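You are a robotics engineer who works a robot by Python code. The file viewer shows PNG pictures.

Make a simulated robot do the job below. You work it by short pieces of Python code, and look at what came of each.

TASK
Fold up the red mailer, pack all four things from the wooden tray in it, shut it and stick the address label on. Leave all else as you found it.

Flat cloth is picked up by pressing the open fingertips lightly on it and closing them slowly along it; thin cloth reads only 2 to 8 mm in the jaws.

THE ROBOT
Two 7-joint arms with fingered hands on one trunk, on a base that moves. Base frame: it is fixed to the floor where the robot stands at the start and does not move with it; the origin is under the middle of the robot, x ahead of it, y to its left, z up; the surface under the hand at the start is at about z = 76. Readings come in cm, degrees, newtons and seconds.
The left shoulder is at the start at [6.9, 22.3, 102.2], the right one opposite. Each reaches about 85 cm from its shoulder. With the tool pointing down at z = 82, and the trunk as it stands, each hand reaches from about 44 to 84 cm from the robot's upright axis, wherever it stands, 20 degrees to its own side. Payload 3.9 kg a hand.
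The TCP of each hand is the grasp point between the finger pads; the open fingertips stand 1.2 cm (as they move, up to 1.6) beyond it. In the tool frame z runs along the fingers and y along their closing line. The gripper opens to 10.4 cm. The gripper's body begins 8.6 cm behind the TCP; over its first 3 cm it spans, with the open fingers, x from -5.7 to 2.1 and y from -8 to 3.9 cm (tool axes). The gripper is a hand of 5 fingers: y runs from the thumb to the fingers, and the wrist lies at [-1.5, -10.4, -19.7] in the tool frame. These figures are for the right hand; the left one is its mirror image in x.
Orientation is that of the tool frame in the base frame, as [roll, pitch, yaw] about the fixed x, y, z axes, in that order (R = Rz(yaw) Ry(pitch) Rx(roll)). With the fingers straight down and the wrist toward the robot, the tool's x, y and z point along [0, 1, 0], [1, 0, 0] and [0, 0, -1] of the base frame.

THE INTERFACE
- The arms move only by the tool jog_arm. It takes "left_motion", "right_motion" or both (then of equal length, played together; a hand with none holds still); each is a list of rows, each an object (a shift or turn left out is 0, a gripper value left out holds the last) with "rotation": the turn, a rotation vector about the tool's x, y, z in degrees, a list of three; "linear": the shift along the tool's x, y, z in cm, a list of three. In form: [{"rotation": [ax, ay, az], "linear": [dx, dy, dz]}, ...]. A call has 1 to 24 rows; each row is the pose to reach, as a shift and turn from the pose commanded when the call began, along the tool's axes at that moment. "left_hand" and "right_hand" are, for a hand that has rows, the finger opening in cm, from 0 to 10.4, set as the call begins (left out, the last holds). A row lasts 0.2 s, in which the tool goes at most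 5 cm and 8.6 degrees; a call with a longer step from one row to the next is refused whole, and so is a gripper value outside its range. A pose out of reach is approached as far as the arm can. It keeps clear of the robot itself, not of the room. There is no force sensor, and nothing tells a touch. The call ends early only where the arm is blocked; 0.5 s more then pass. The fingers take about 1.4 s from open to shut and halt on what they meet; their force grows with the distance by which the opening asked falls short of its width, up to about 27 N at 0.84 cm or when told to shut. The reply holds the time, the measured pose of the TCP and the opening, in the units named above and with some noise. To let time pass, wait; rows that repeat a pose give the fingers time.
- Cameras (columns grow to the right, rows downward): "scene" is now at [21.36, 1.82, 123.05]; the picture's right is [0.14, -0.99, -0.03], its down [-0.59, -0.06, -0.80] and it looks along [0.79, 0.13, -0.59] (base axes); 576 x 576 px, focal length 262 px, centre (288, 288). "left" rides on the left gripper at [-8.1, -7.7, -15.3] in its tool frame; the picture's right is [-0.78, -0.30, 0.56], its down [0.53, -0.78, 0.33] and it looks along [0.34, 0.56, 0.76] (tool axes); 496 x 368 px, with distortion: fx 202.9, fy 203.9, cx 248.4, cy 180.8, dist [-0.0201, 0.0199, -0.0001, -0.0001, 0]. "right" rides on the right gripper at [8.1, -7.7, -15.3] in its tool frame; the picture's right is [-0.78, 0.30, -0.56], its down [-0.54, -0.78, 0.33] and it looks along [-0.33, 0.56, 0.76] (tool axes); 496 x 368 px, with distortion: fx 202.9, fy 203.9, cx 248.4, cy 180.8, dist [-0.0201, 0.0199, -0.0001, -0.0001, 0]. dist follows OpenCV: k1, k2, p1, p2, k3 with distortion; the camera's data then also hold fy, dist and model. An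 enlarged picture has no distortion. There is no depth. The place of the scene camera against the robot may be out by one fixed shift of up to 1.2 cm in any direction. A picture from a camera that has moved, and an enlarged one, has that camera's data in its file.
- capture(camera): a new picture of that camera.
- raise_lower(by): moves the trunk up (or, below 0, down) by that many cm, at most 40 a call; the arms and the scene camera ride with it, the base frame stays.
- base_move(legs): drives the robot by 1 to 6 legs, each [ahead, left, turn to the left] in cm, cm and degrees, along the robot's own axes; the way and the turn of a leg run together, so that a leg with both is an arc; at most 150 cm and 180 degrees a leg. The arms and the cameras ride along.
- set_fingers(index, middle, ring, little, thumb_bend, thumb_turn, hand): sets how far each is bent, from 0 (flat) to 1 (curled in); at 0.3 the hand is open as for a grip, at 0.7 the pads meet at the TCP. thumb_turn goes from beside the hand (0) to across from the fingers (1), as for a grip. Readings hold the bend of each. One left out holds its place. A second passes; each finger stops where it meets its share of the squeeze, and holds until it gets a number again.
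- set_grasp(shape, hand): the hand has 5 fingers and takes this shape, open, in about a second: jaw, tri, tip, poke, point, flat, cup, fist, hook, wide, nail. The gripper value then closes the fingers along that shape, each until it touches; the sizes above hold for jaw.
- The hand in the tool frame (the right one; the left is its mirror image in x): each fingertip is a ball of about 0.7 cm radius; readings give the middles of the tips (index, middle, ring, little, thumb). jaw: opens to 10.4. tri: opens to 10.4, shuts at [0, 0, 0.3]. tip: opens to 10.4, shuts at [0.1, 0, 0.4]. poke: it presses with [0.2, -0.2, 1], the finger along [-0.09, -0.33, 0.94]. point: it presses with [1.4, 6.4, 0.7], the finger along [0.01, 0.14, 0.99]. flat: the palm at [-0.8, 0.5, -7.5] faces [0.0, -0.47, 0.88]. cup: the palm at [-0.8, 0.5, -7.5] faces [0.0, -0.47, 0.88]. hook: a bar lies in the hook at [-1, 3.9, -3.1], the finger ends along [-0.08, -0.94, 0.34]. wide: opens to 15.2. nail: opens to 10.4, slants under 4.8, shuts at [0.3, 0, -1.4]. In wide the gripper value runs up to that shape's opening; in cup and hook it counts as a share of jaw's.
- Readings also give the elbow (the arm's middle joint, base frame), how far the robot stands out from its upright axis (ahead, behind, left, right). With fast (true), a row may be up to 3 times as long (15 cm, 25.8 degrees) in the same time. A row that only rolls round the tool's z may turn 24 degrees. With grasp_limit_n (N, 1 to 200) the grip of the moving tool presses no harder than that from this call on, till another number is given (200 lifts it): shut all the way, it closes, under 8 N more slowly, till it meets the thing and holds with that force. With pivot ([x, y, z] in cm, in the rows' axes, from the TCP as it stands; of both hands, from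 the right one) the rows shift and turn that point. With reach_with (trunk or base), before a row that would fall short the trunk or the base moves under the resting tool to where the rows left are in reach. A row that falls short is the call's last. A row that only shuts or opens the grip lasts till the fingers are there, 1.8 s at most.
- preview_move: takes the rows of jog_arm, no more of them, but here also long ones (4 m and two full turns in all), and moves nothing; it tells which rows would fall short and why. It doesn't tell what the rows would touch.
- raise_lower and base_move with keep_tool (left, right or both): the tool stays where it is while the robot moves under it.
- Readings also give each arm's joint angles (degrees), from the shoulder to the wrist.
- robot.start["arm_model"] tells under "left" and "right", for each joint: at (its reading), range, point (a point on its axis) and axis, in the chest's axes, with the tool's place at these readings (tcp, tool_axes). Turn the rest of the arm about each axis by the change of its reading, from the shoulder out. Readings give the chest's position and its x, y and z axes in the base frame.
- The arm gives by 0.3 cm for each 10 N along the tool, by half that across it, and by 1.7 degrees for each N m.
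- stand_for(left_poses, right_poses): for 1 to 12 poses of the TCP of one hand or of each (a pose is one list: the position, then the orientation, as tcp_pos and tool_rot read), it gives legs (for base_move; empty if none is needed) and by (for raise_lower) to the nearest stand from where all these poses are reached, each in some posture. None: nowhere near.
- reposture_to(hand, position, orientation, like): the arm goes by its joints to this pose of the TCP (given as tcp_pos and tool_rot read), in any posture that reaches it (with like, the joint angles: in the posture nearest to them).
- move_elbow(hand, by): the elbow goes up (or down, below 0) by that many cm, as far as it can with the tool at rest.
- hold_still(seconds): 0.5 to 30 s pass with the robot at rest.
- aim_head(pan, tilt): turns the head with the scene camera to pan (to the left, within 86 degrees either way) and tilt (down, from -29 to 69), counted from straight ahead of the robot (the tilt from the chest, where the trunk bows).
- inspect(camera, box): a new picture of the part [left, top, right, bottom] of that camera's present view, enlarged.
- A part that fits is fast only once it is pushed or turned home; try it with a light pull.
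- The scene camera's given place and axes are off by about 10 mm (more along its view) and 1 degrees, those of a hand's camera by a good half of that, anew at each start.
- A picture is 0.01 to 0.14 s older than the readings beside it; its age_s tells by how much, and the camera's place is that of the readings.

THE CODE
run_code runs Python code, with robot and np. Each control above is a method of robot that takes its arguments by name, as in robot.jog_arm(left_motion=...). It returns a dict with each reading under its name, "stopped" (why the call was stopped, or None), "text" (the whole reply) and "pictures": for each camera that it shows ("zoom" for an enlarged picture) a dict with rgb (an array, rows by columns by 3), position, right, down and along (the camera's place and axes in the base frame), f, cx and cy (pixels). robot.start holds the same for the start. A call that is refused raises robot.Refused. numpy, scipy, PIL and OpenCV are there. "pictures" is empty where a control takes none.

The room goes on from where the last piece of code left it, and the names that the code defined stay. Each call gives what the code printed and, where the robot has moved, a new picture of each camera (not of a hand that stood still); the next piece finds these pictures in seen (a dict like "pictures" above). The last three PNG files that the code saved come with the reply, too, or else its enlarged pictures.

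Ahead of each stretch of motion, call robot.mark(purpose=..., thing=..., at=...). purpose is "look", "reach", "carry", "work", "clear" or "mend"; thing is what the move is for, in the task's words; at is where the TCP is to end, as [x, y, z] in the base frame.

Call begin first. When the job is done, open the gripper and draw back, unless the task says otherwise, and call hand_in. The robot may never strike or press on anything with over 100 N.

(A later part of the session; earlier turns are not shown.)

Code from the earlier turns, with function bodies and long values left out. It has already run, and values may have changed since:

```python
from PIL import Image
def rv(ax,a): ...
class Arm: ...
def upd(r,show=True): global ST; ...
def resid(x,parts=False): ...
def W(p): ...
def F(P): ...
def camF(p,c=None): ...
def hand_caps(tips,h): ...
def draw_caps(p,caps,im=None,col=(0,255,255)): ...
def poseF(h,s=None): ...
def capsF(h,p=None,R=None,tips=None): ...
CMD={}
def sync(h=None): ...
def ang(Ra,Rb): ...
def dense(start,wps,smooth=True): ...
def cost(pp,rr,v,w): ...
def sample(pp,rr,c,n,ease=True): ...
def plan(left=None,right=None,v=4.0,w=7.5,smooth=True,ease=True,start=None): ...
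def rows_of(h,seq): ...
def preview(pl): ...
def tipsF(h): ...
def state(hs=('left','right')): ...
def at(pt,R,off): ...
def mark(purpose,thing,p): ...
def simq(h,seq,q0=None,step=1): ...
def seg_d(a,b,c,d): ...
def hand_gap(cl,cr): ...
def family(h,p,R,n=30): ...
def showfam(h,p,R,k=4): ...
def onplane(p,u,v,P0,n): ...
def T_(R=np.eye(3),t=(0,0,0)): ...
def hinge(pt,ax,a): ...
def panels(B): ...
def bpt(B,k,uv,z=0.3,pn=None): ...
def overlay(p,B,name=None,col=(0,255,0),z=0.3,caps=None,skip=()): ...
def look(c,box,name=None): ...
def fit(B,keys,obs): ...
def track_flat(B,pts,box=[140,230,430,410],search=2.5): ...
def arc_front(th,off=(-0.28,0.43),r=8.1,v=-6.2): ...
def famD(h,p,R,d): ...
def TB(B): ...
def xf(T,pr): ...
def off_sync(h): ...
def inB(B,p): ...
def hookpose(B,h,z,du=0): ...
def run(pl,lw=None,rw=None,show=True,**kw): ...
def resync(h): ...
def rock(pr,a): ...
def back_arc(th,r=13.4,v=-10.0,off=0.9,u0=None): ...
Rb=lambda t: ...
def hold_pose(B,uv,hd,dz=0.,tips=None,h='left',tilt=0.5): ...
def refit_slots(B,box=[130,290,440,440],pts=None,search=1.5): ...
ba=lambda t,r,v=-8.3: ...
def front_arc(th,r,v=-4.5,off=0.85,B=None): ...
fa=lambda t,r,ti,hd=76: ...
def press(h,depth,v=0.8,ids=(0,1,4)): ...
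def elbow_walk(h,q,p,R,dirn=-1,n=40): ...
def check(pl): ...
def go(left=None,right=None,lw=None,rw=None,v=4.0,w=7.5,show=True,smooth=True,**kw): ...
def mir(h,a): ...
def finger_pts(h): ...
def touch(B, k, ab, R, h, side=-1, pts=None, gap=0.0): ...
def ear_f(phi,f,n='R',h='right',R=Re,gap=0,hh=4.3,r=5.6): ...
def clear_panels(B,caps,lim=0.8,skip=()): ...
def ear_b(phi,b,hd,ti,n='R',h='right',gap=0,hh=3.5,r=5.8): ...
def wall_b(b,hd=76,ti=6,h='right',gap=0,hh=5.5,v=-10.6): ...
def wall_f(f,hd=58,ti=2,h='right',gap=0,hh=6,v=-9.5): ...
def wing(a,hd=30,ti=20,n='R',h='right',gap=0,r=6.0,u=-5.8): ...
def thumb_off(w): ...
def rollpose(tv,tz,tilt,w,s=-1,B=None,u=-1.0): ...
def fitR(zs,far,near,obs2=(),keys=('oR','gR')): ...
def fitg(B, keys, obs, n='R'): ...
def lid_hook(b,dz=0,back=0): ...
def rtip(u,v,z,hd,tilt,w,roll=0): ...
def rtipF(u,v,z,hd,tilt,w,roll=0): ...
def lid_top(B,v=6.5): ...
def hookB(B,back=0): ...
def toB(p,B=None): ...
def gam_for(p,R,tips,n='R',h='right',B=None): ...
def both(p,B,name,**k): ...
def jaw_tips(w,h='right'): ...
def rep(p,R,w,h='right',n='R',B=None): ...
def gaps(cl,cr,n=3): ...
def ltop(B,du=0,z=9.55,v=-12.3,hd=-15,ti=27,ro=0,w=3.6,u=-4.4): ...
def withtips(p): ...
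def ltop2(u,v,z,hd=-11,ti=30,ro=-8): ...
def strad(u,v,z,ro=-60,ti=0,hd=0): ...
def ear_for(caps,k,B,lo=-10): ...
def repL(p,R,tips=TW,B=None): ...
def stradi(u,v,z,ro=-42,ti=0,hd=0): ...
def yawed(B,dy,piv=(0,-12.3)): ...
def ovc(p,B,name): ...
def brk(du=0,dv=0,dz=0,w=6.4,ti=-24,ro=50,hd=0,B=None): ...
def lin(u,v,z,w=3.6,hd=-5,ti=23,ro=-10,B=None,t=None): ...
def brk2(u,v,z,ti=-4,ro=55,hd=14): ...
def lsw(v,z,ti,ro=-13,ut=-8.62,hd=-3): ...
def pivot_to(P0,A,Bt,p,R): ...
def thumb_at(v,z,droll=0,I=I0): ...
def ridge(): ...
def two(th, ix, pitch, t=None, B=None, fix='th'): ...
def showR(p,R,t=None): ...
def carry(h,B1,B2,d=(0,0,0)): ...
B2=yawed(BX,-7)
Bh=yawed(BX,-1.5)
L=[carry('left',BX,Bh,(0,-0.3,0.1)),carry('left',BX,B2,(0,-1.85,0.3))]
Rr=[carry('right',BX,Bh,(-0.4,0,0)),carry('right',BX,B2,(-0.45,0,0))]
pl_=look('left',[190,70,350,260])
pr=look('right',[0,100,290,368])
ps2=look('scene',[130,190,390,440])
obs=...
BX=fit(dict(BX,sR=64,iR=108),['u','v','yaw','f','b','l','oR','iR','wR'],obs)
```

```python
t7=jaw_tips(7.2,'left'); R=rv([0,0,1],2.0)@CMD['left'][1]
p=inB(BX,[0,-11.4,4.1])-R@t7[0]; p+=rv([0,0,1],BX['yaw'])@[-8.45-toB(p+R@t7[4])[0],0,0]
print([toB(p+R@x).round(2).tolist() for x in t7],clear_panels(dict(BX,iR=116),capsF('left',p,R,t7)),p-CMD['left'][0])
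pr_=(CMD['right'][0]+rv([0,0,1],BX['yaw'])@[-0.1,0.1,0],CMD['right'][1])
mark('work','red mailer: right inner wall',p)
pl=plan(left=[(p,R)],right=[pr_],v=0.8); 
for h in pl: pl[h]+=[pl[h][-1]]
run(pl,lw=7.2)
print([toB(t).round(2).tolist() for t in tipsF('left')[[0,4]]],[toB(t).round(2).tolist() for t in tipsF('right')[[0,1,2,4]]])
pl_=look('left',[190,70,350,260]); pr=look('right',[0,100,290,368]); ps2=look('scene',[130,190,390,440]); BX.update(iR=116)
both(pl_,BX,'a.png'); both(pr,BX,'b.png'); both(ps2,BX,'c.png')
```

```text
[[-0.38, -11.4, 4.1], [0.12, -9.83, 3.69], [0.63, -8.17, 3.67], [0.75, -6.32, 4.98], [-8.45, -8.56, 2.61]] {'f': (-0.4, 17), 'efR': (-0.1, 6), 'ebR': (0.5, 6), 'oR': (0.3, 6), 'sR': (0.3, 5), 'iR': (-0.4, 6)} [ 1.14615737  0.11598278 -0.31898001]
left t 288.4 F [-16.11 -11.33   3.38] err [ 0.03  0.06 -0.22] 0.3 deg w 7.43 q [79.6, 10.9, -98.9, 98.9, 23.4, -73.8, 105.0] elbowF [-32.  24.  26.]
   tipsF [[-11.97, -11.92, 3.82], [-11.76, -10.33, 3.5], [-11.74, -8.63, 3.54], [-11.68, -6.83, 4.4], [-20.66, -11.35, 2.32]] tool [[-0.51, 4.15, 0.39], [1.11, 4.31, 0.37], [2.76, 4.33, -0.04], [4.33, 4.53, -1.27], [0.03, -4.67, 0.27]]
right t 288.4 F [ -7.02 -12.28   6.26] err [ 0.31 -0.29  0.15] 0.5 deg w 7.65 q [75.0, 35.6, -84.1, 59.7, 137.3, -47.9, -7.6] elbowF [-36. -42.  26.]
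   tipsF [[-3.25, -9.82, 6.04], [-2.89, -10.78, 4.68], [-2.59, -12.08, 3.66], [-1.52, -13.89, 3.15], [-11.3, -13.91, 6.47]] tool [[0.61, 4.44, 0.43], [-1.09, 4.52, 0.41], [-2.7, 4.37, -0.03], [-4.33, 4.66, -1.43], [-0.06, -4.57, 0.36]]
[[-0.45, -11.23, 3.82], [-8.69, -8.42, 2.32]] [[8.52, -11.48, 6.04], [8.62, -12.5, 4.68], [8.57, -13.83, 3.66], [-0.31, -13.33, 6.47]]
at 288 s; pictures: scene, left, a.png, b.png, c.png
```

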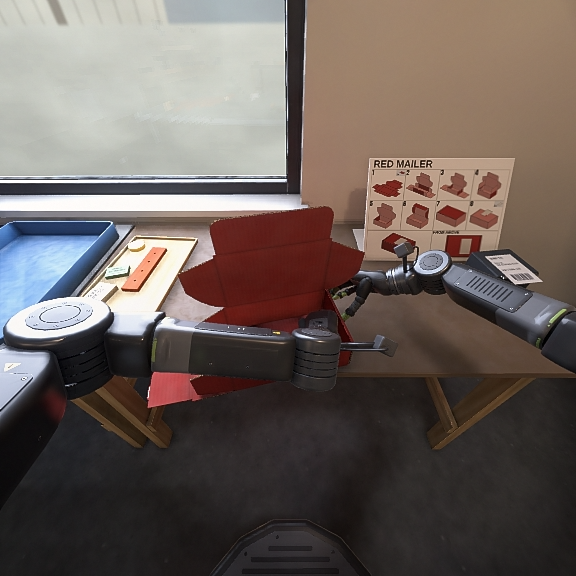

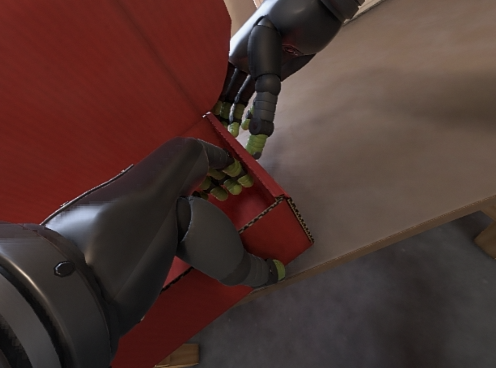

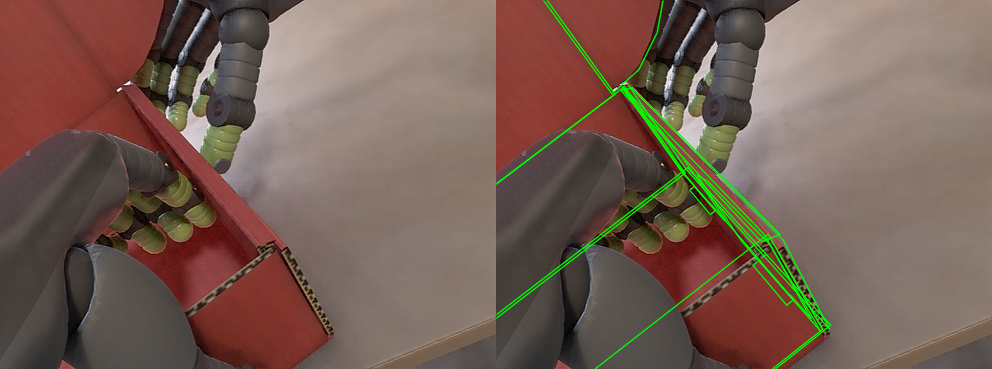

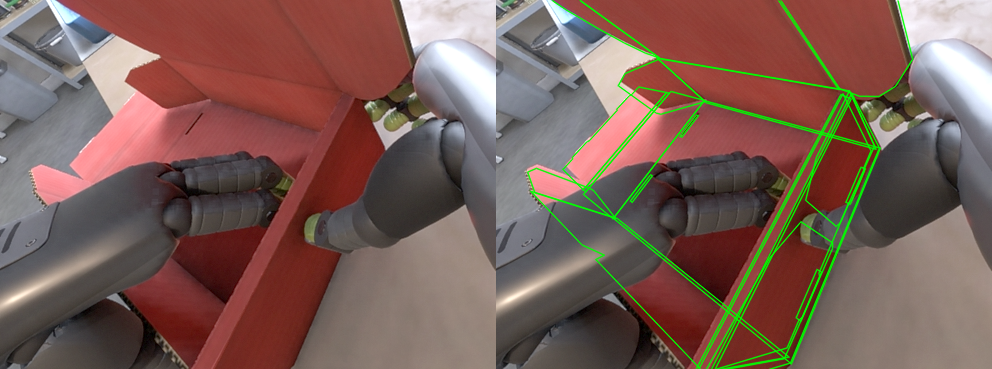

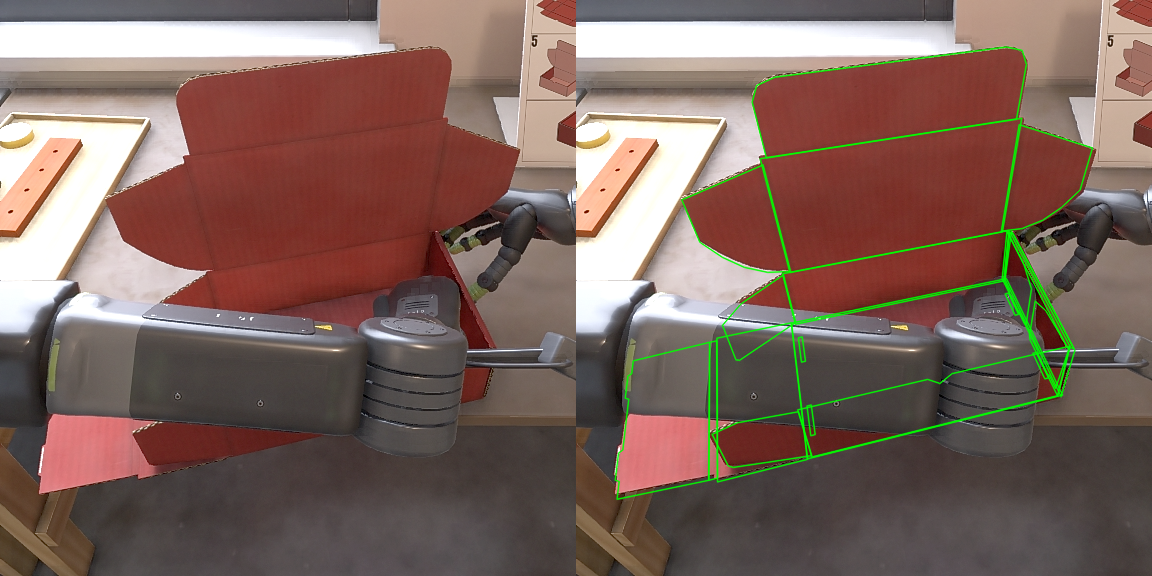

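```python
obs=[(ps2,'oR',(8,-20.65,0),(439,232)),
 (pl_,'oR',(-8,-12.65,0),(333,335)),(pl_,'oR',(-8,-20.65,0),(288,248)),(pl_,'f',(-16.05,-12.25,0.15),(274,248)),(pl_,'iR',(-7.65,-21.4,0),(258,246)),(pl_,'oR',(8,-20.65,0),(131,84)),(pl_,'b',(15.95,-11.5),(118,92)),
 (ps2,'iL',(-7.3,29.15),(39,493)),(ps2,'b',(15.95,11.5),(212,271)),(ps2,'l',(31.3,11.5),(184,156)),(ps2,'l',(31.3,-11.5),(447,119)),(ps2,'wR',(28.1,-18.6),(519,148)),(ps2,'oR',(-8,-12.65,0),(486,397)),
 (pr,'slotLf',(5.78,11.9),(202,115)),(pr,'b',(15.95,11.5),(164,57))]
BX=fit(dict(BX,sR=65,iR=114),['u','v','yaw','f','b','l','oR','wR'],obs)
print([toB(t).round(2).tolist() for t in tipsF('left')[[0,4]]],[toB(t).round(2).tolist() for t in tipsF('right')[[0,1,2,4]]])
pz=look('left',[180,95,240,140],'a.png')
TR=np.array(ST['right_fingertips']); th=toB(CMD['right'][0]+CMD['right'][1]@TR[4]); print('thumb cmd',th)
TC=TR.copy(); TC[0]=[0.6,0.9,0.4]; TC[1]=[-1.1,-1.0,-0.3]; TC[2]=[-2.7,-1.0,-0.6]; TC[3]=[-4.2,-0.3,-1.6]
a=two(th,(8.7,-13.9,6.2),36); showR(*a); showR(*a,TC)
for ix,pi in [((4.6,-13.8,8.6),38),((4.0,-13.4,10.0),44),((3.9,-12.1,9.9),52),((4.1,-12.1,9.2),52)]:
    a=two(th,ix,pi,TC); showR(*a,TC)
```

```text
fit {'u': -14.49, 'v': -0.84, 'yaw': 14.12, 'f': 90.9, 'b': 87.85, 'l': 6.44, 'oR': 90.86, 'wR': 14.6} res [0.17 0.17 0.11 0.01 0.18 0.29 0.17 0.06 0.15 0.08 0.08 0.17 0.09 0.2
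 0.09]
[[-0.26, -11.35, 3.82], [-8.55, -8.69, 2.32]] [[8.71, -11.45, 6.04], [8.83, -12.47, 4.68], [8.8, -13.8, 3.66], [-0.09, -13.45, 6.47]]
thumb cmd [ -0.31897784 -13.08464941   6.3093999 ]
[[8.7, -13.9, 6.2], [8.5, -14.9, 4.8], [8.1, -16.2, 3.8], [-0.3, -13.1, 6.3]] {'efR': (-0.2, 17), 'ebR': (0.4, 17), 'oR': (-0.5, 17), 'iR': (0.2, 17)} [(np.float64(0.5), 6, 17)]
[[5.2, -13.4, 6.4], [3.0, -14.7, 5.6], [2.8, -15.9, 4.5], [-0.3, -13.1, 6.3]] {'efR': (-0.2, 17), 'ebR': (0.2, 6), 'oR': (-0.5, 17), 'iR': (0.2, 17)} [(np.float64(0.5), 6, 17)]
[[4.6, -13.8, 8.6], [2.9, -14.9, 7.0], [3.0, -16.1, 5.8], [-0.3, -13.1, 6.3]] {'efR': (-0.2, 17), 'ebR': (0.4, 17), 'oR': (-0.5, 17), 'sR': (0.5, 6), 'iR': (0.2, 17), 'wR': (-0.2, 5)} [(np.float64(0.5), 6, 17)]
[[3.9, -13.4, 9.9], [2.7, -14.7, 7.9], [3.2, -15.9, 6.9], [-0.3, -13.1, 6.3]] {'efR': (-0.2, 17), 'ebR': (0.4, 17), 'oR': (-0.5, 17), 'iR': (0.2, 17)} [(np.float64(0.5), 6, 17)]
[[3.8, -12.1, 9.8], [2.9, -13.9, 8.2], [3.5, -15.2, 7.4], [-0.3, -13.1, 6.3]] {'efR': (-0.2, 17), 'ebR': (0.4, 17), 'oR': (-0.5, 17), 'sR': (0.5, 6), 'iR': (0.2, 17), 'wR': (0.1, 11)} [(np.float64(0.5), 6, 17)]
[[4.2, -12.1, 9.3], [3.0, -13.9, 7.8], [3.6, -15.3, 7.1], [-0.3, -13.1, 6.3]] {'efR': (-0.2, 17), 'ebR': (0.4, 17), 'oR': (-0.5, 17), 'sR': (-0.1, 6), 'iR': (0.0, 6), 'wR': (0.1, 11)} [(np.float64(0.5), 6, 17)]
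at 288 s; pictures: a.png
```

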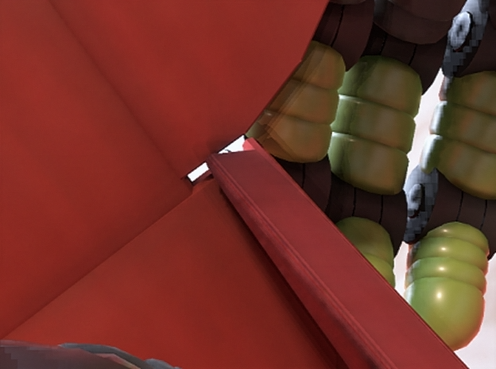

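```python
Rz=rv([0,0,1],BX['yaw']); mark('work','red mailer: right inner wall',CMD['left'][0]+Rz@[0,-0.25,0])
pl=plan(right=[(CMD['right'][0]+Rz@[-0.35,0,0],CMD['right'][1])]); pl['right']*=3; lp=(CMD['left'][0]+Rz@[0,-0.3,0],CMD['left'][1]); pl['left']=[CMD['left'],lp,lp]; run(pl)
th=np.array([-0.3,-13.08,6.3])
a=two(th+[0.15,0,0],(8.9,-12.4,6.2),36); b=two(th,(8.7,-14.3,6.3),37)
mark('reach','red mailer: top of the right side wall',two(th,(3.9,-12.1,9.9),52,TC)[0])
go(right=[a,b],v=0.7,w=4)
upd(robot.set_fingers(index=0.69,middle=0.81,ring=0.81,little=0.81,hand='right'),False); state(); print(ST['right_bend'])
print([toB(t).round(2).tolist() for t in tipsF('left')[[0,4]]],[toB(t).round(2).tolist() for t in tipsF('right')])
pl_=look('left',[190,70,350,260]); pr=look('right',[0,100,290,368]); pz=look('left',[180,95,240,140],'c.png'); both(pl_,BX,'a.png'); both(pr,BX,'b.png')
```

```text
right t 289.6 F [ -7.22 -12.42   6.27] err [ 0.44 -0.35  0.16] 0.6 deg w 7.75 q [74.9, 36.4, -84.1, 60.8, 137.0, -47.3, -7.3] elbowF [-37. -42.  25.]
   tipsF [[-3.32, -9.98, 6.08], [-3.08, -10.94, 4.7], [-2.78, -12.24, 3.69], [-1.72, -14.06, 3.18], [-11.35, -14.01, 6.48]] tool [[0.61, 4.55, 0.37], [-1.09, 4.52, 0.41], [-2.7, 4.37, -0.03], [-4.33, 4.66, -1.43], [-0.06, -4.42, 0.31]]
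left t 289.6 F [-16.14 -11.61   3.55] err [-0.08  0.06 -0.05] 0.5 deg w 7.11 q [79.5, 10.4, -98.8, 98.5, 23.3, -74.0, 105.0] elbowF [-31.  24.  26.]
   tipsF [[-12.42, -12.07, 3.85], [-12.05, -10.64, 3.61], [-12.34, -8.98, 3.58], [-12.19, -7.21, 4.47], [-20.78, -11.58, 2.47]] tool [[-0.38, 3.72, 0.43], [1.08, 4.05, 0.4], [2.69, 3.76, 0.01], [4.23, 4.06, -1.21], [0.1, -4.75, 0.26]]
right t 291.7 F [ -6.84 -14.02   6.56] err [ 0.17 -0.45  0.24] 0.6 deg w 7.24 q [80.4, 46.8, -97.4, 82.3, 124.7, -17.0, 19.0] elbowF [-39. -47.  28.]
   tipsF [[-2.5, -13.07, 6.59], [-2.47, -14.06, 5.11], [-2.5, -15.42, 4.19], [-2.09, -17.5, 3.74], [-11.15, -13.99, 6.67]] tool [[0.63, 4.38, 0.35], [-1.14, 4.43, 0.47], [-2.7, 4.37, -0.03], [-4.33, 4.66, -1.43], [0.08, -4.3, 0.33]]
left t 293.1 F [-15.93 -11.47   3.49] err [ 0.14  0.21 -0.11] 0.8 deg w 6.73 q [79.5, 10.4, -98.8, 98.2, 23.3, -74.1, 105.1] elbowF [-32.  24.  26.]
   tipsF [[-12.08, -11.78, 3.83], [-11.86, -10.45, 3.57], [-12.33, -8.79, 3.53], [-12.37, -6.97, 4.4], [-20.47, -11.56, 2.53]] tool [[-0.26, 3.85, 0.39], [1.1, 4.03, 0.38], [2.71, 3.57, -0.03], [4.29, 3.7, -1.27], [-0.02, -4.64, 0.17]]
right t 293.1 F [ -6.83 -14.01   6.56] err [ 0.18 -0.44  0.24] 0.5 deg w 3.82 q [80.4, 46.8, -97.5, 82.3, 124.6, -16.9, 19.0] elbowF [-39. -47.  28.]
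   tipsF [[-5.99, -13.25, 6.75], [-7.07, -15.71, 6.6], [-7.09, -16.79, 5.47], [-6.11, -17.4, 3.83], [-11.27, -14.01, 6.7]] tool [[0.62, 0.87, 0.41], [-1.01, -0.35, -1.35], [-2.57, -0.38, -1.5], [-4.23, 0.65, -1.06], [0.09, -4.43, 0.29]]
[0.68, 0.78, 0.77, 0.71, 0.47, 0.98]
[[-0.33, -11.2, 3.83], [-8.42, -8.93, 2.53]] [[5.21, -14.11, 6.75], [3.57, -16.23, 6.6], [3.28, -17.27, 5.47], [4.08, -18.1, 3.83], [-0.09, -13.56, 6.7]]
at 293 s; pictures: scene, right, left, c.png, a.png, b.png
```

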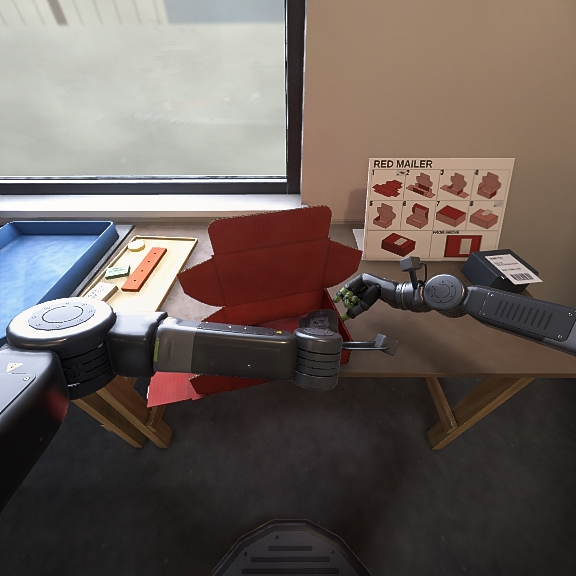

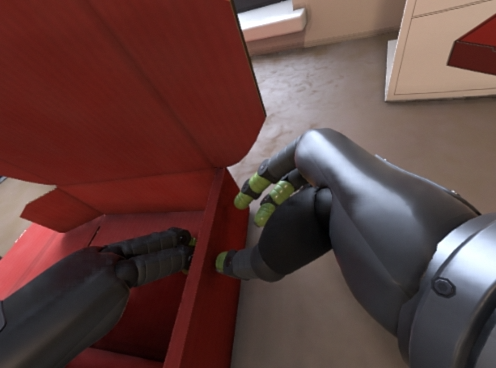

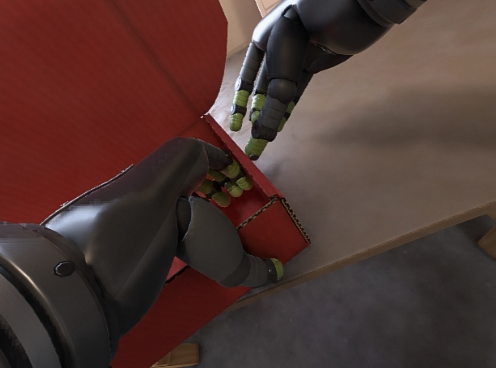

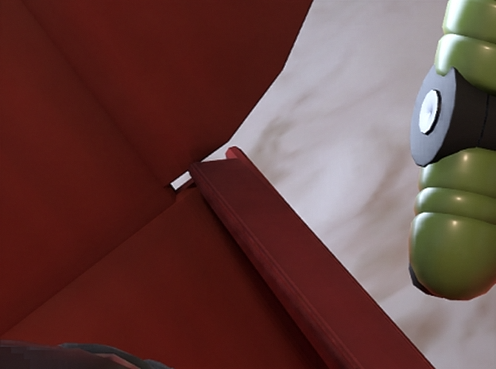

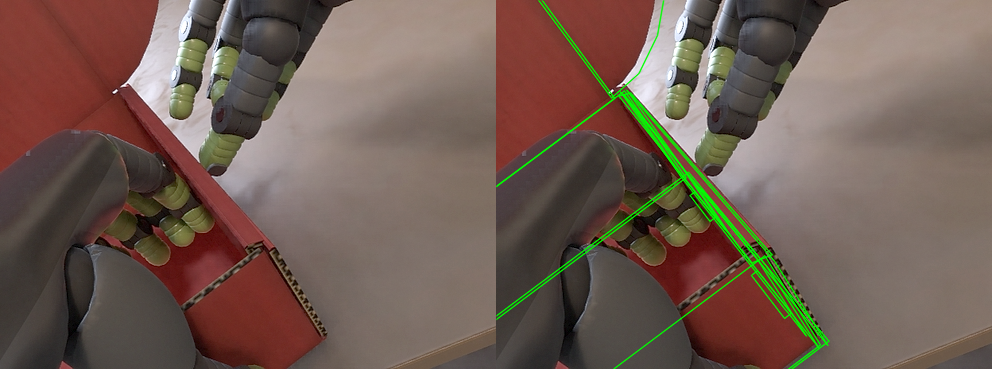

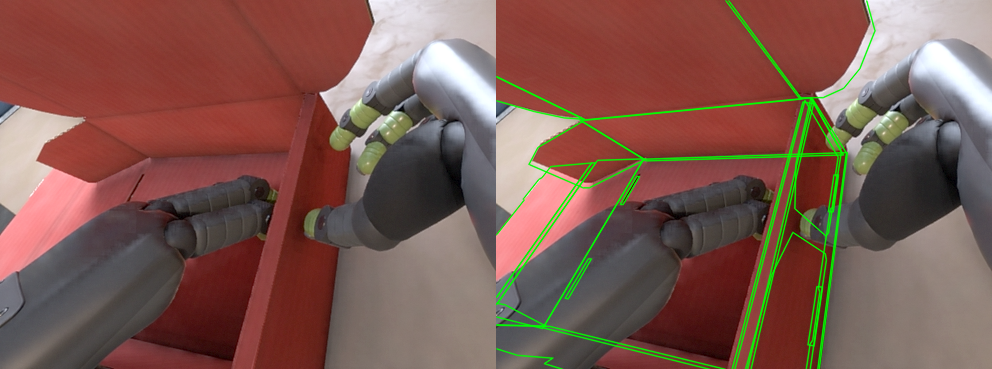

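```python
obs=[(pl_,'oR',(-8,-12.65,0),(327,335)),(pl_,'oR',(-8,-20.65,0),(277,247)),(pl_,'f',(-16.05,-12.25,0.15),(263,247)),(pl_,'iR',(-7.65,-21.4,0),(247,245)),(pl_,'oR',(8,-20.65,0),(128,84)),(pl_,'b',(15.95,-11.5),(114,92)),
 (pr,'slotLf',(5.78,11.9),(143,174)),(pr,'b',(15.95,11.5),(86,117)),(pr,'oR',(8,-20.65,0),(319,93)),(pr,'b',(7.95,12.25),(150,158))]
BX=fit(dict(BX,sR=65,iR=114),['u','v','yaw','f','b','oR'],obs)
TC=np.array(ST['right_fingertips']); th=toB(CMD['right'][0]+CMD['right'][1]@TC[4]); print(th,toB(tipsF('right')[4]))
S=[two(th,(4.6,-13.9,8.6),44,TC),two(th,(4.0,-13.3,10.0),50,TC),two(th,(3.9,-11.8,10.0),55,TC)]
for a in S: showR(*a,TC)
for q,e,el in simq('right',plan(right=S,v=1,w=4)['right'],step=2): print(q.round(0),round(e,2),el.round(0))
```

```text
fit {'u': -14.12, 'v': -0.65, 'yaw': 14.77, 'f': 90.76, 'b': 88.47, 'oR': 90.48} res [0.16 0.11 0.04 0.17 0.12 0.31 0.13 0.27 0.06 0.05]
[ -0.70196681 -13.15969052   6.45388316] [ -0.64602245 -13.64456663   6.70098837]
[[4.2, -13.8, 8.4], [2.6, -15.9, 7.9], [2.7, -17.1, 6.8], [-0.7, -13.2, 6.5]] {'efR': (-0.1, 17), 'oR': (-0.4, 17), 'sR': (0.4, 6), 'iR': (0.3, 17), 'wR': (0.0, 5)} [(np.float64(0.5), 6, 17)]
[[3.6, -13.3, 9.7], [2.3, -15.5, 8.9], [2.7, -16.7, 7.9], [-0.7, -13.2, 6.5]] {'efR': (-0.1, 17), 'oR': (-0.4, 17), 'iR': (0.3, 17), 'wR': (0.5, 8)} [(np.float64(0.5), 6, 17)]
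[[3.4, -11.9, 9.6], [2.7, -14.5, 9.2], [3.3, -15.7, 8.4], [-0.7, -13.2, 6.5]] {'efR': (-0.1, 17), 'oR': (-0.4, 17), 'sR': (0.2, 6), 'iR': (0.3, 17), 'wR': (-0.6, 11)} [(np.float64(0.5), 6, 17)]
[ 80.  47. -98.  83. 124. -14.  19.] 0.0 [-39. -47.  28.]
[ 77.  48. -96.  87. 121.  -7.  15.] 0.01 [-40. -48.  28.]
[ 74.  50. -93.  89. 119.  -2.  11.] 0.02 [-41. -48.  26.]
[ 64.  50. -81.  91. 114.  -1.   5.] 0.01 [-43. -49.  23.]
[ 46.  46. -56.  90. 111. -10.  -9.] 0.02 [-46. -47.  17.]
[ 36.  40. -40.  89. 115. -17. -27.] 0.0 [-48. -45.  13.]
[ 38.  39. -39.  86. 115. -25. -31.] 0.0 [-47. -44.  14.]
[ 41.  38. -40.  84. 115. -31. -34.] 0.0 [-46. -44.  14.]
[ 42.  38. -41.  83. 115. -33. -35.] 0.01 [-45. -44.  14.]
at 293 s; pictures: none, as the robot has not moved
```

```python
upd(robot.move_elbow(hand='right',by=-14),False); state(['right'])
S=[two(th,(4.3,-13.8,8.5),44,TC),two(th,(3.5,-13.0,9.7),50,TC),two(th,(3.3,-11.6,9.65),53,TC)]
for a in S: showR(*a,TC)
for q,e,el in simq('right',plan(right=S,v=1,w=4)['right'],step=2): print(q.round(0),round(e,2),el.round(0))
go(right=S,v=1,w=4); state(['left'])
print([toB(t).round(2).tolist() for t in tipsF('left')[[0,4]]],[toB(t).round(2).tolist() for t in tipsF('right')])
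pl_=look('left',[190,90,300,200]); pr=look('right',[190,130,320,290]); pz=look('scene',[310,285,350,325]); Image.fromarray(withtips(pl_)).save('a.png'); Image.fromarray(withtips(pr)).save('b.png'); Image.fromarray(withtips(pz)).save('c.png')
```

```text
right t 295.1 F [ -6.8  -13.92   6.6 ] err [ 0.21 -0.35  0.28] 0.5 deg w 3.78 q [45.7, 35.7, -38.2, 82.3, 80.0, -47.0, 31.3] elbowF [-44. -42.  15.]
   tipsF [[-6.06, -13.19, 6.76], [-7.76, -16.04, 6.94], [-7.9, -17.16, 6.1], [-7.45, -18.35, 5.55], [-11.2, -13.99, 6.68]] tool [[0.58, 0.77, 0.41], [-1.03, -1.12, -1.79], [-2.38, -1.29, -2.15], [-3.54, -0.89, -2.79], [0.01, -4.39, 0.28]]
[[4.2, -13.8, 8.5], [2.6, -15.9, 7.9], [2.7, -17.0, 6.8], [-0.7, -13.2, 6.5]] {'efR': (-0.1, 17), 'oR': (-0.4, 17), 'sR': (0.4, 6), 'iR': (0.3, 17), 'wR': (-0.0, 5)} [(np.float64(0.5), 6, 17)]
[[3.5, -13.0, 9.7], [2.4, -15.3, 8.9], [2.9, -16.5, 8.0], [-0.7, -13.2, 6.5]] {'efR': (-0.1, 17), 'oR': (-0.4, 17), 'iR': (0.3, 17), 'wR': (0.3, 8)} [(np.float64(0.5), 6, 17)]
[[3.3, -11.6, 9.6], [2.7, -14.2, 9.2], [3.5, -15.3, 8.5], [-0.7, -13.2, 6.5]] {'efR': (-0.1, 17), 'oR': (-0.4, 17), 'sR': (0.3, 6), 'iR': (0.3, 17), 'wR': (-0.7, 11)} [(np.float64(0.5), 6, 17)]
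[ 44.  35. -38.  83.  79. -44.  31.] 0.0 [-44. -43.  15.]
[ 41.  36. -37.  87.  78. -38.  27.] 0.0 [-45. -43.  14.]
[ 38.  37. -35.  89.  77. -32.  22.] 0.0 [-47. -43.  13.]
[ 36.  37. -34.  90.  82. -27.  11.] 0.01 [-47. -43.  12.]
[ 34.  35. -32.  89.  95. -27.  -8.] 0.0 [-48. -43.  12.]
[ 32.  32. -26.  87. 104. -31. -25.] 0.0 [-48. -41.  10.]
[ 35.  31. -27.  83. 106. -38. -31.] 0.0 [-47. -41.  11.]
[ 39.  31. -28.  79. 107. -45. -35.] 0.0 [-45. -40.  12.]
[ 40.  30. -28.  79. 108. -46. -36.] 0.01 [-45. -40.  12.]
right t 298.8 F [ -7.78 -12.28   9.41] err [ 0.43 -0.26  0.33] 0.7 deg w 3.89 q [39.5, 30.4, -27.2, 79.2, 105.7, -46.9, -33.9] elbowF [-45. -40.  12.]
   tipsF [[-7.6, -11.36, 9.88], [-7.89, -14.53, 9.57], [-7.13, -15.76, 8.84], [-6.21, -16.66, 8.93], [-11.27, -13.77, 6.93]] tool [[0.58, 0.77, 0.41], [-0.97, -0.9, -1.84], [-2.49, -1.25, -2.26], [-3.52, -0.9, -2.95], [0.33, -4.51, 0.23]]
left t 298.8 F [-15.86 -11.49   3.49] err [ 0.21  0.18 -0.11] 0.9 deg w 6.66 q [80.2, 10.3, -99.4, 98.2, 23.7, -73.9, 105.7] elbowF [-31.  24.  26.]
   tipsF [[-11.89, -11.83, 3.96], [-11.79, -10.46, 3.58], [-12.27, -8.8, 3.54], [-12.31, -6.99, 4.41], [-20.22, -11.55, 2.48]] tool [[-0.32, 3.99, 0.3], [1.1, 4.03, 0.38], [2.71, 3.57, -0.03], [4.29, 3.7, -1.27], [0.03, -4.47, 0.23]]
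[[-0.69, -11.38, 3.96], [-8.68, -8.99, 2.48]] [[3.58, -12.02, 9.88], [2.49, -15.01, 9.57], [2.91, -16.39, 8.84], [3.57, -17.5, 8.93], [-0.59, -13.41, 6.93]]
at 299 s; pictures: scene, right, a.png, b.png, c.png
```

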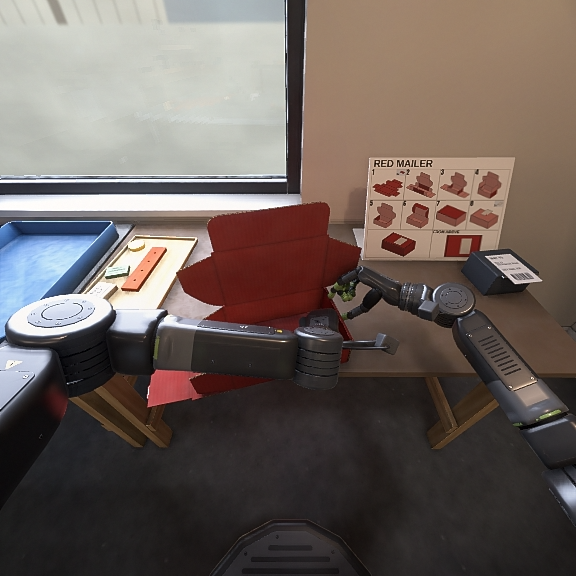

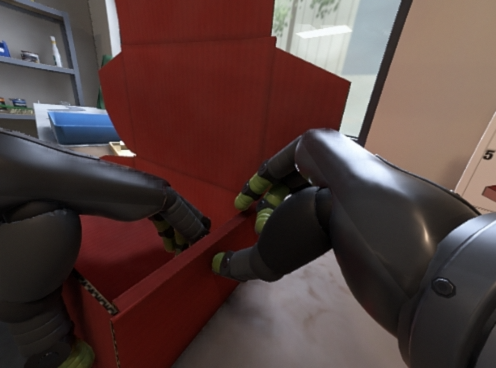

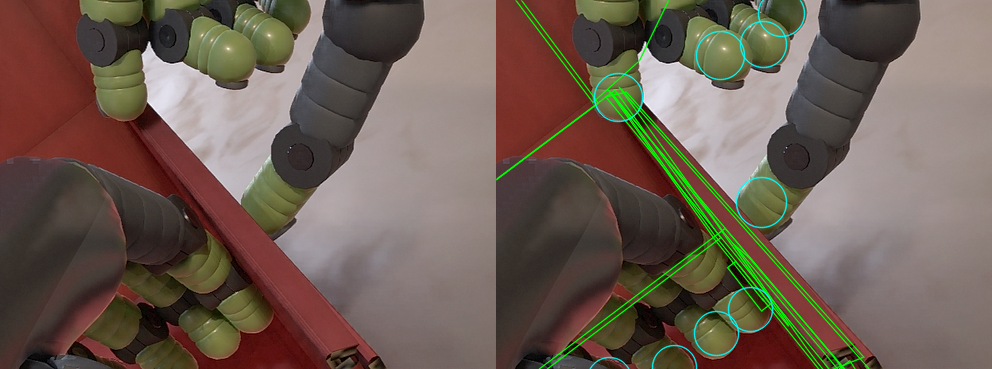

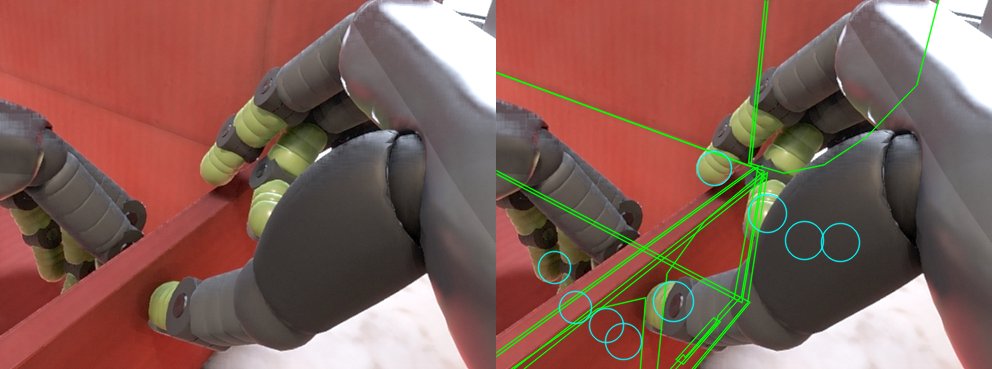

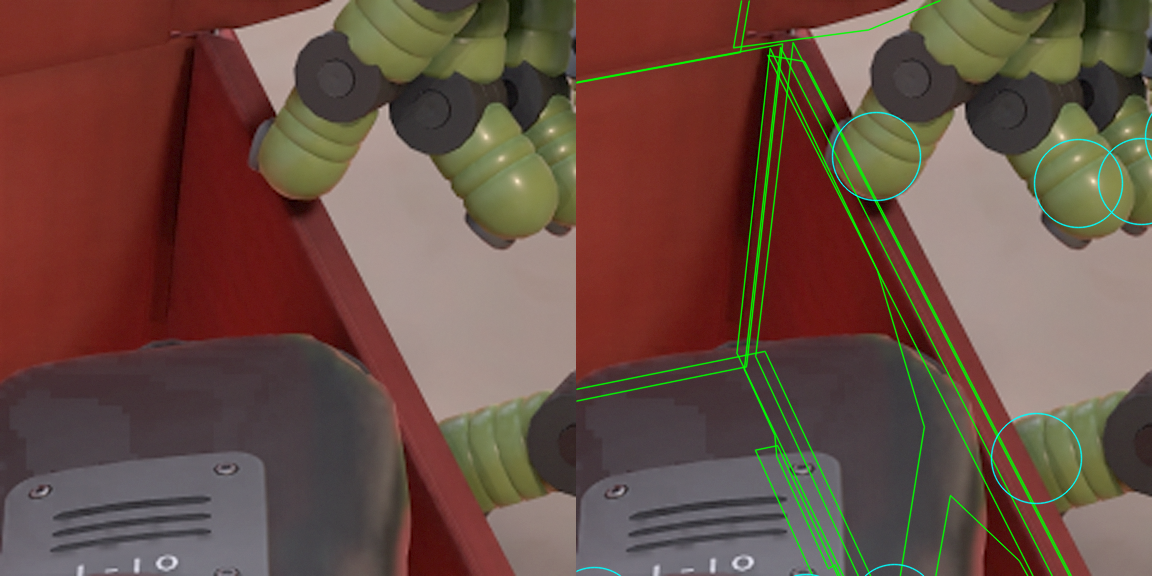

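```python
Rz=rv([0,0,1],BX['yaw']); pc,Rc=CMD['right']
mark('work','red mailer: top of the right side wall',pc+Rz@[0,0,-2.0])
pl=plan(right=[(pc+Rz@[0,-0.1,-0.6],Rc),(pc+Rz@[0,0.05,-2.0],Rc)],v=0.35); n=len(pl['right']); lp=(CMD['left'][0]+Rz@[0,0.1,0],CMD['left'][1]); pl['left']=[CMD['left']]*(n-3)+[lp]*3
run(pl)
print([toB(t).round(2).tolist() for t in tipsF('left')[[0,4]]],[toB(t).round(2).tolist() for t in tipsF('right')[[0,4]]])
pl_=look('left',[250,175,310,220],'a.png'); pr=look('right',[190,150,300,260],'b.png'); pz=look('scene',[310,285,350,325],'c.png')
```

```text
right t 300.8 F [ -7.89 -12.24   7.82] err [ 0.33 -0.27  0.74] 0.5 deg w 4.37 q [38.7, 29.1, -26.7, 77.1, 106.6, -47.9, -37.3] elbowF [-45. -40.  11.]
   tipsF [[-7.51, -11.26, 8.41], [-7.97, -14.5, 7.98], [-7.29, -15.66, 7.2], [-6.47, -16.6, 7.32], [-11.48, -13.82, 5.08]] tool [[0.54, 1.01, 0.39], [-0.97, -0.9, -1.84], [-2.43, -1.33, -2.19], [-3.39, -1.06, -2.94], [0.26, -4.77, 0.34]]
left t 300.8 F [-16.08 -11.31   3.45] err [ 0.01  0.26 -0.15] 0.5 deg w 6.73 q [80.1, 10.6, -99.3, 98.1, 24.2, -73.3, 105.4] elbowF [-32.  24.  26.]
   tipsF [[-11.98, -11.59, 3.93], [-11.88, -10.39, 3.46], [-11.87, -8.67, 3.41], [-11.76, -6.85, 4.46], [-20.31, -11.35, 2.42]] tool [[-0.24, 4.12, 0.26], [1.04, 4.15, 0.45], [2.72, 4.15, 0.11], [4.27, 4.44, -1.29], [0.05, -4.34, 0.31]]
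[[-0.72, -11.13, 3.93], [-8.71, -8.77, 2.42]] [[3.69, -11.94, 8.41], [-0.81, -13.41, 5.08]]
at 301 s; pictures: scene, right, a.png, b.png, c.png
```

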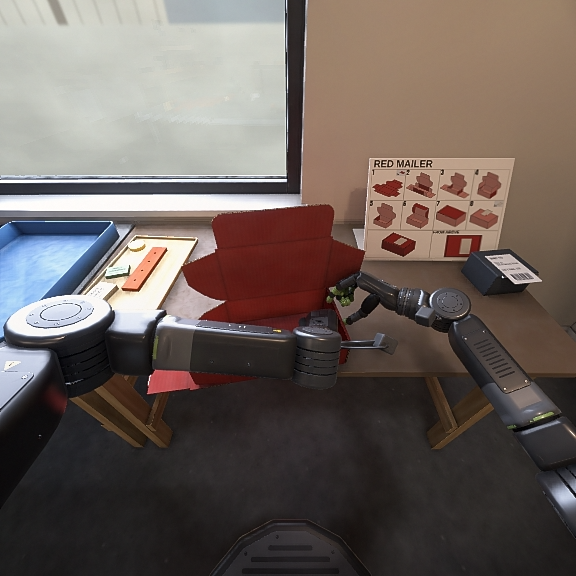

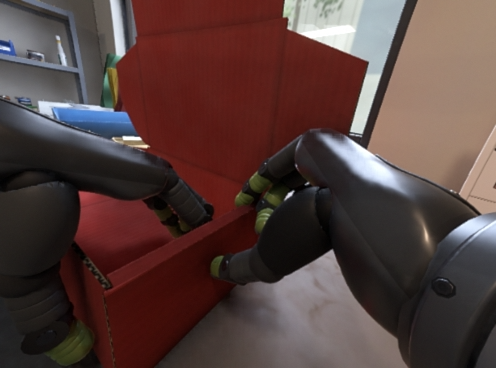

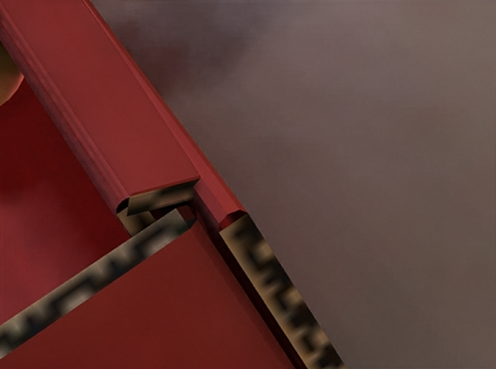

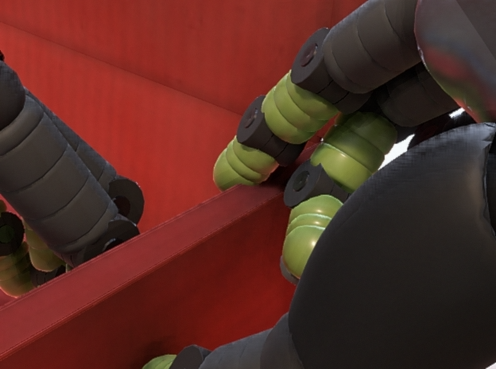

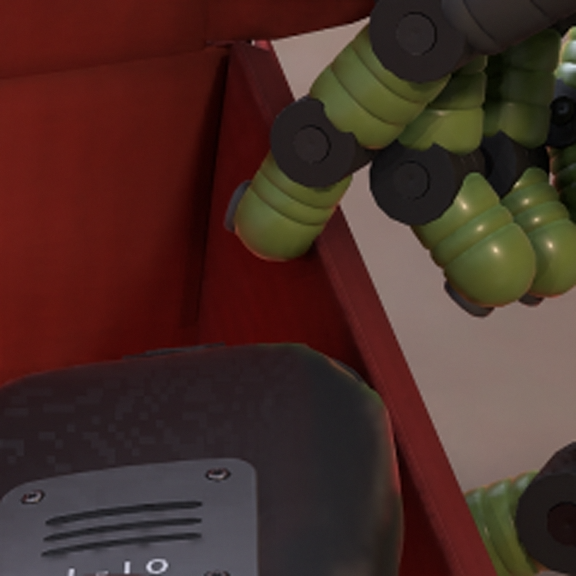

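```python
def shots():
    global pl_,pr,ps2
    pl_=look('left',[190,70,350,260]); pr=look('right',[60,130,320,368]); ps2=look('scene',[130,190,390,440])
    both(pl_,BX,'a.png'); both(pr,BX,'b.png'); both(ps2,BX,'c.png')
BX=yawed(BX,-4,(-0.7,-12.3)); shots()
```

```text
at 301 s; pictures: a.png, b.png, c.png
```

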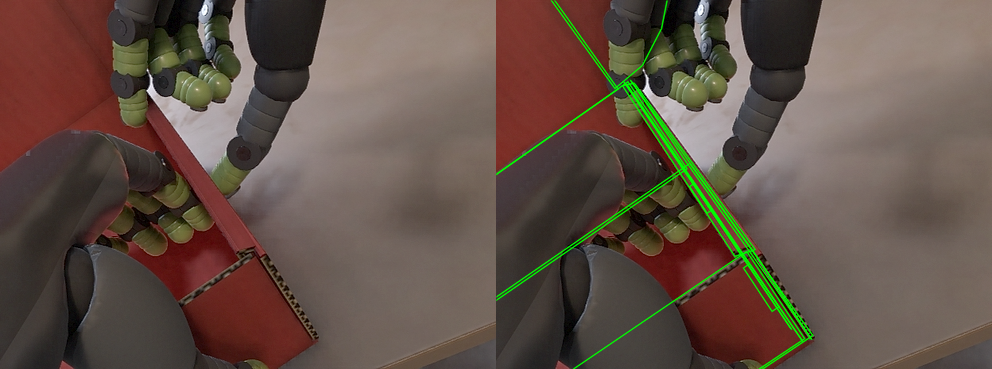

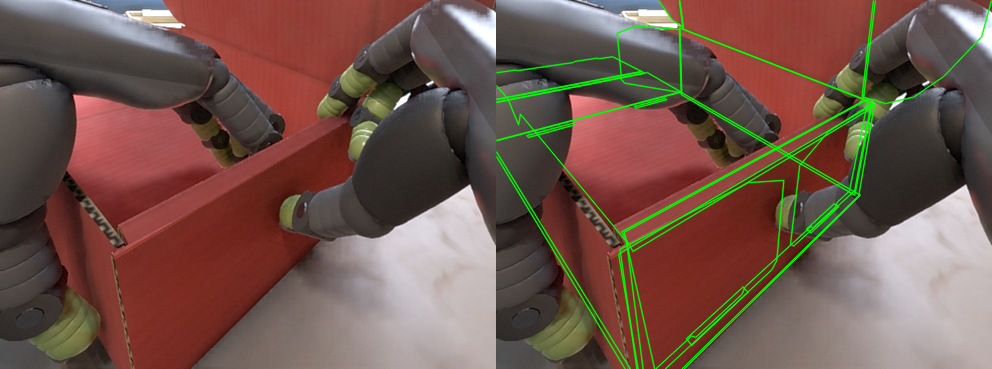

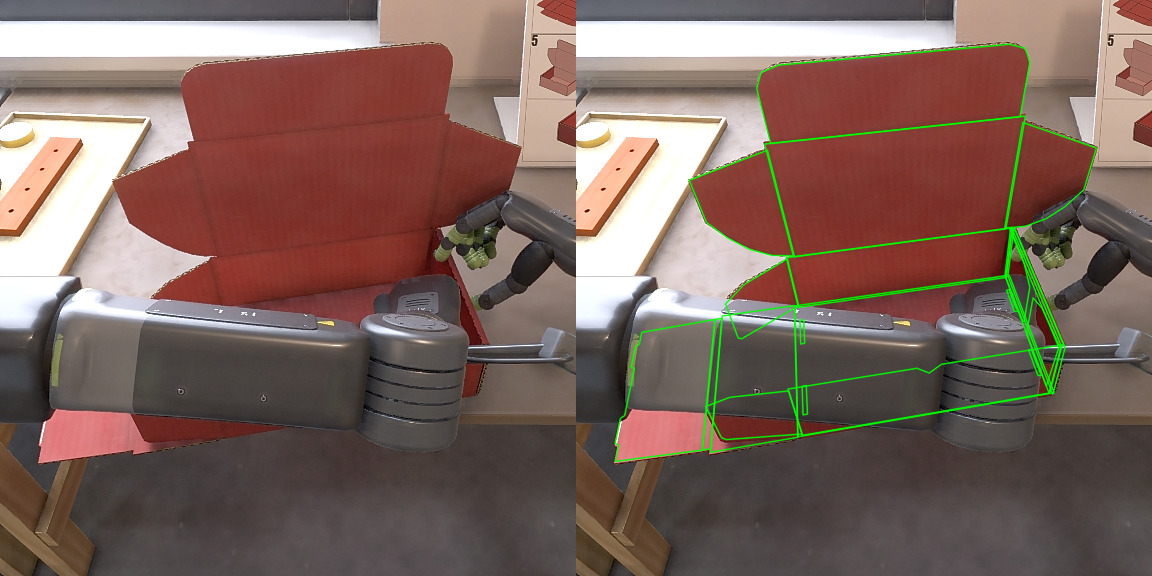

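```python
obs=[(ps2,'oR',(8,-20.65,0),(441,228)),(pl_,'oR',(-8,-12.65,0),(319,339)),(pl_,'oR',(-8,-20.65,0),(268,254)),(pl_,'f',(-16.05,-12.25,0.15),(254,253)),(pl_,'iR',(-7.65,-21.4,0),(237,252)),
 (ps2,'iL',(-7.3,29.15),(38,463)),(ps2,'b',(15.95,11.5),(217,256)),(ps2,'l',(31.3,11.5),(188,142)),(ps2,'l',(31.3,-11.5),(449,114)),(ps2,'oR',(-8,-12.65,0),(478,395)),(pr,'oR',(-8,-20.65,0),(116,253)),(pr,'f',(-16.05,-12.25,0.15),(118,245))]
BX=fit(dict(BX,sR=68,iR=112),['u','v','yaw','f','b','l','oR'],obs)
TC=np.array(ST['right_fingertips']); th=toB(CMD['right'][0]+CMD['right'][1]@TC[4]); print(th,toB(tipsF('right')[4]),toB(tipsF('right')[0]),toB(CMD['right'][0]+CMD['right'][1]@TC[0]))
th[2]+=0.45
S=[two(th,(3.0,-11.2,9.0),53,TC),two(th,(2.6,-11.5,9.5),53,TC),two(th,(2.7,-11.9,9.4),53,TC)]
for a in S: showR(*a,TC)
for q,e,el in simq('right',S): print(q.round(0),round(e,2),el.round(0))
mark('mend','red mailer: top of the right side wall',S[-1][0])
go(right=S,v=0.6,w=3); state(['left'])
print([toB(t).round(2).tolist() for t in tipsF('left')[[0,4]]],[toB(t).round(2).tolist() for t in tipsF('right')[[0,4]]])
pl_=look('left',[190,90,300,200]); pr=look('right',[190,160,290,260]); pz=look('scene',[315,288,345,318]); Image.fromarray(withtips(pl_)).save('a.png'); Image.fromarray(withtips(pr)).save('b.png'); Image.fromarray(withtips(pz)).save('c.png')
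```

```text
fit {'u': -13.39, 'v': -0.48, 'yaw': 10.72, 'f': 90.9, 'b': 87.47, 'l': 6.77, 'oR': 90.35} res [0.07 0.09 0.03 0.13 0.24 0.09 0.03 0.02 0.1  0.1  0.25 0.07]
[ -0.87946286 -13.10761074   4.32137511] [ -0.60709266 -13.46429489   5.07525479] [  3.77056531 -11.68068999   8.41354241] [  3.49243343 -11.35460013   7.68333535]
[[2.8, -11.3, 8.8], [2.0, -14.4, 8.1], [2.6, -15.6, 7.4], [-0.9, -13.1, 4.8]] {'efR': (-0.1, 17), 'oR': (-0.5, 17), 'sR': (-0.1, 6), 'iR': (-0.2, 6), 'wR': (0.5, 11)} [(np.float64(0.4), 6, 17)]
[[2.4, -11.6, 9.3], [1.7, -14.6, 8.3], [2.4, -15.8, 7.5], [-0.9, -13.1, 4.8]] {'efR': (-0.1, 17), 'oR': (-0.5, 17), 'sR': (-0.0, 6), 'iR': (0.1, 6)} [(np.float64(0.4), 6, 17)]
[[2.6, -11.9, 9.3], [1.7, -14.9, 8.2], [2.3, -16.1, 7.3], [-0.9, -13.1, 4.8]] {'efR': (-0.1, 17), 'oR': (-0.5, 17), 'sR': (-0.1, 6), 'iR': (0.0, 6)} [(np.float64(0.4), 6, 17)]
[ 36.  26. -21.  75. 113. -51. -53.] 0.01 [-46. -38.  10.]
[ 33.  23. -17.  72. 119. -55. -62.] 0.0 [-47. -37.   9.]
[ 31.  23. -16.  75. 119. -51. -60.] 0.0 [-48. -37.   8.]
[ 31.  23. -16.  75. 119. -51. -60.] 0.0 [-48. -37.   8.]
right t 302.9 F [ -8.66 -13.01   8.86] err [ 0.21 -0.44  0.43] 1.0 deg w 4.21 q [31.4, 23.8, -16.2, 75.7, 118.2, -50.6, -58.9] elbowF [-48. -37.   8.]
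   tipsF [[-8.68, -12.15, 9.5], [-8.78, -15.27, 8.64], [-7.94, -16.32, 7.84], [-7.17, -17.28, 7.98], [-11.66, -14.12, 5.11]] tool [[0.66, 0.73, 0.42], [-0.97, -0.9, -1.84], [-2.43, -1.33, -2.19], [-3.39, -1.06, -2.94], [0.23, -4.91, 0.3]]
left t 302.9 F [-15.93 -11.28   3.31] err [ 0.16  0.29 -0.29] 1.0 deg w 7.07 q [80.1, 10.6, -99.3, 98.3, 24.3, -73.8, 105.5] elbowF [-32.  24.  26.]
   tipsF [[-11.65, -11.92, 3.8], [-11.74, -10.33, 3.32], [-11.69, -8.58, 3.41], [-11.5, -6.77, 4.36], [-20.15, -11.42, 2.28]] tool [[-0.62, 4.3, 0.36], [1.04, 4.15, 0.45], [2.72, 4.23, -0.01], [4.28, 4.59, -1.3], [-0.01, -4.33, 0.34]]
[[-0.42, -11.57, 3.8], [-8.67, -9.49, 2.28]] [[2.46, -12.35, 9.5], [-0.84, -13.72, 5.11]]
at 303 s; pictures: scene, right, left, a.png, b.png, c.png
```

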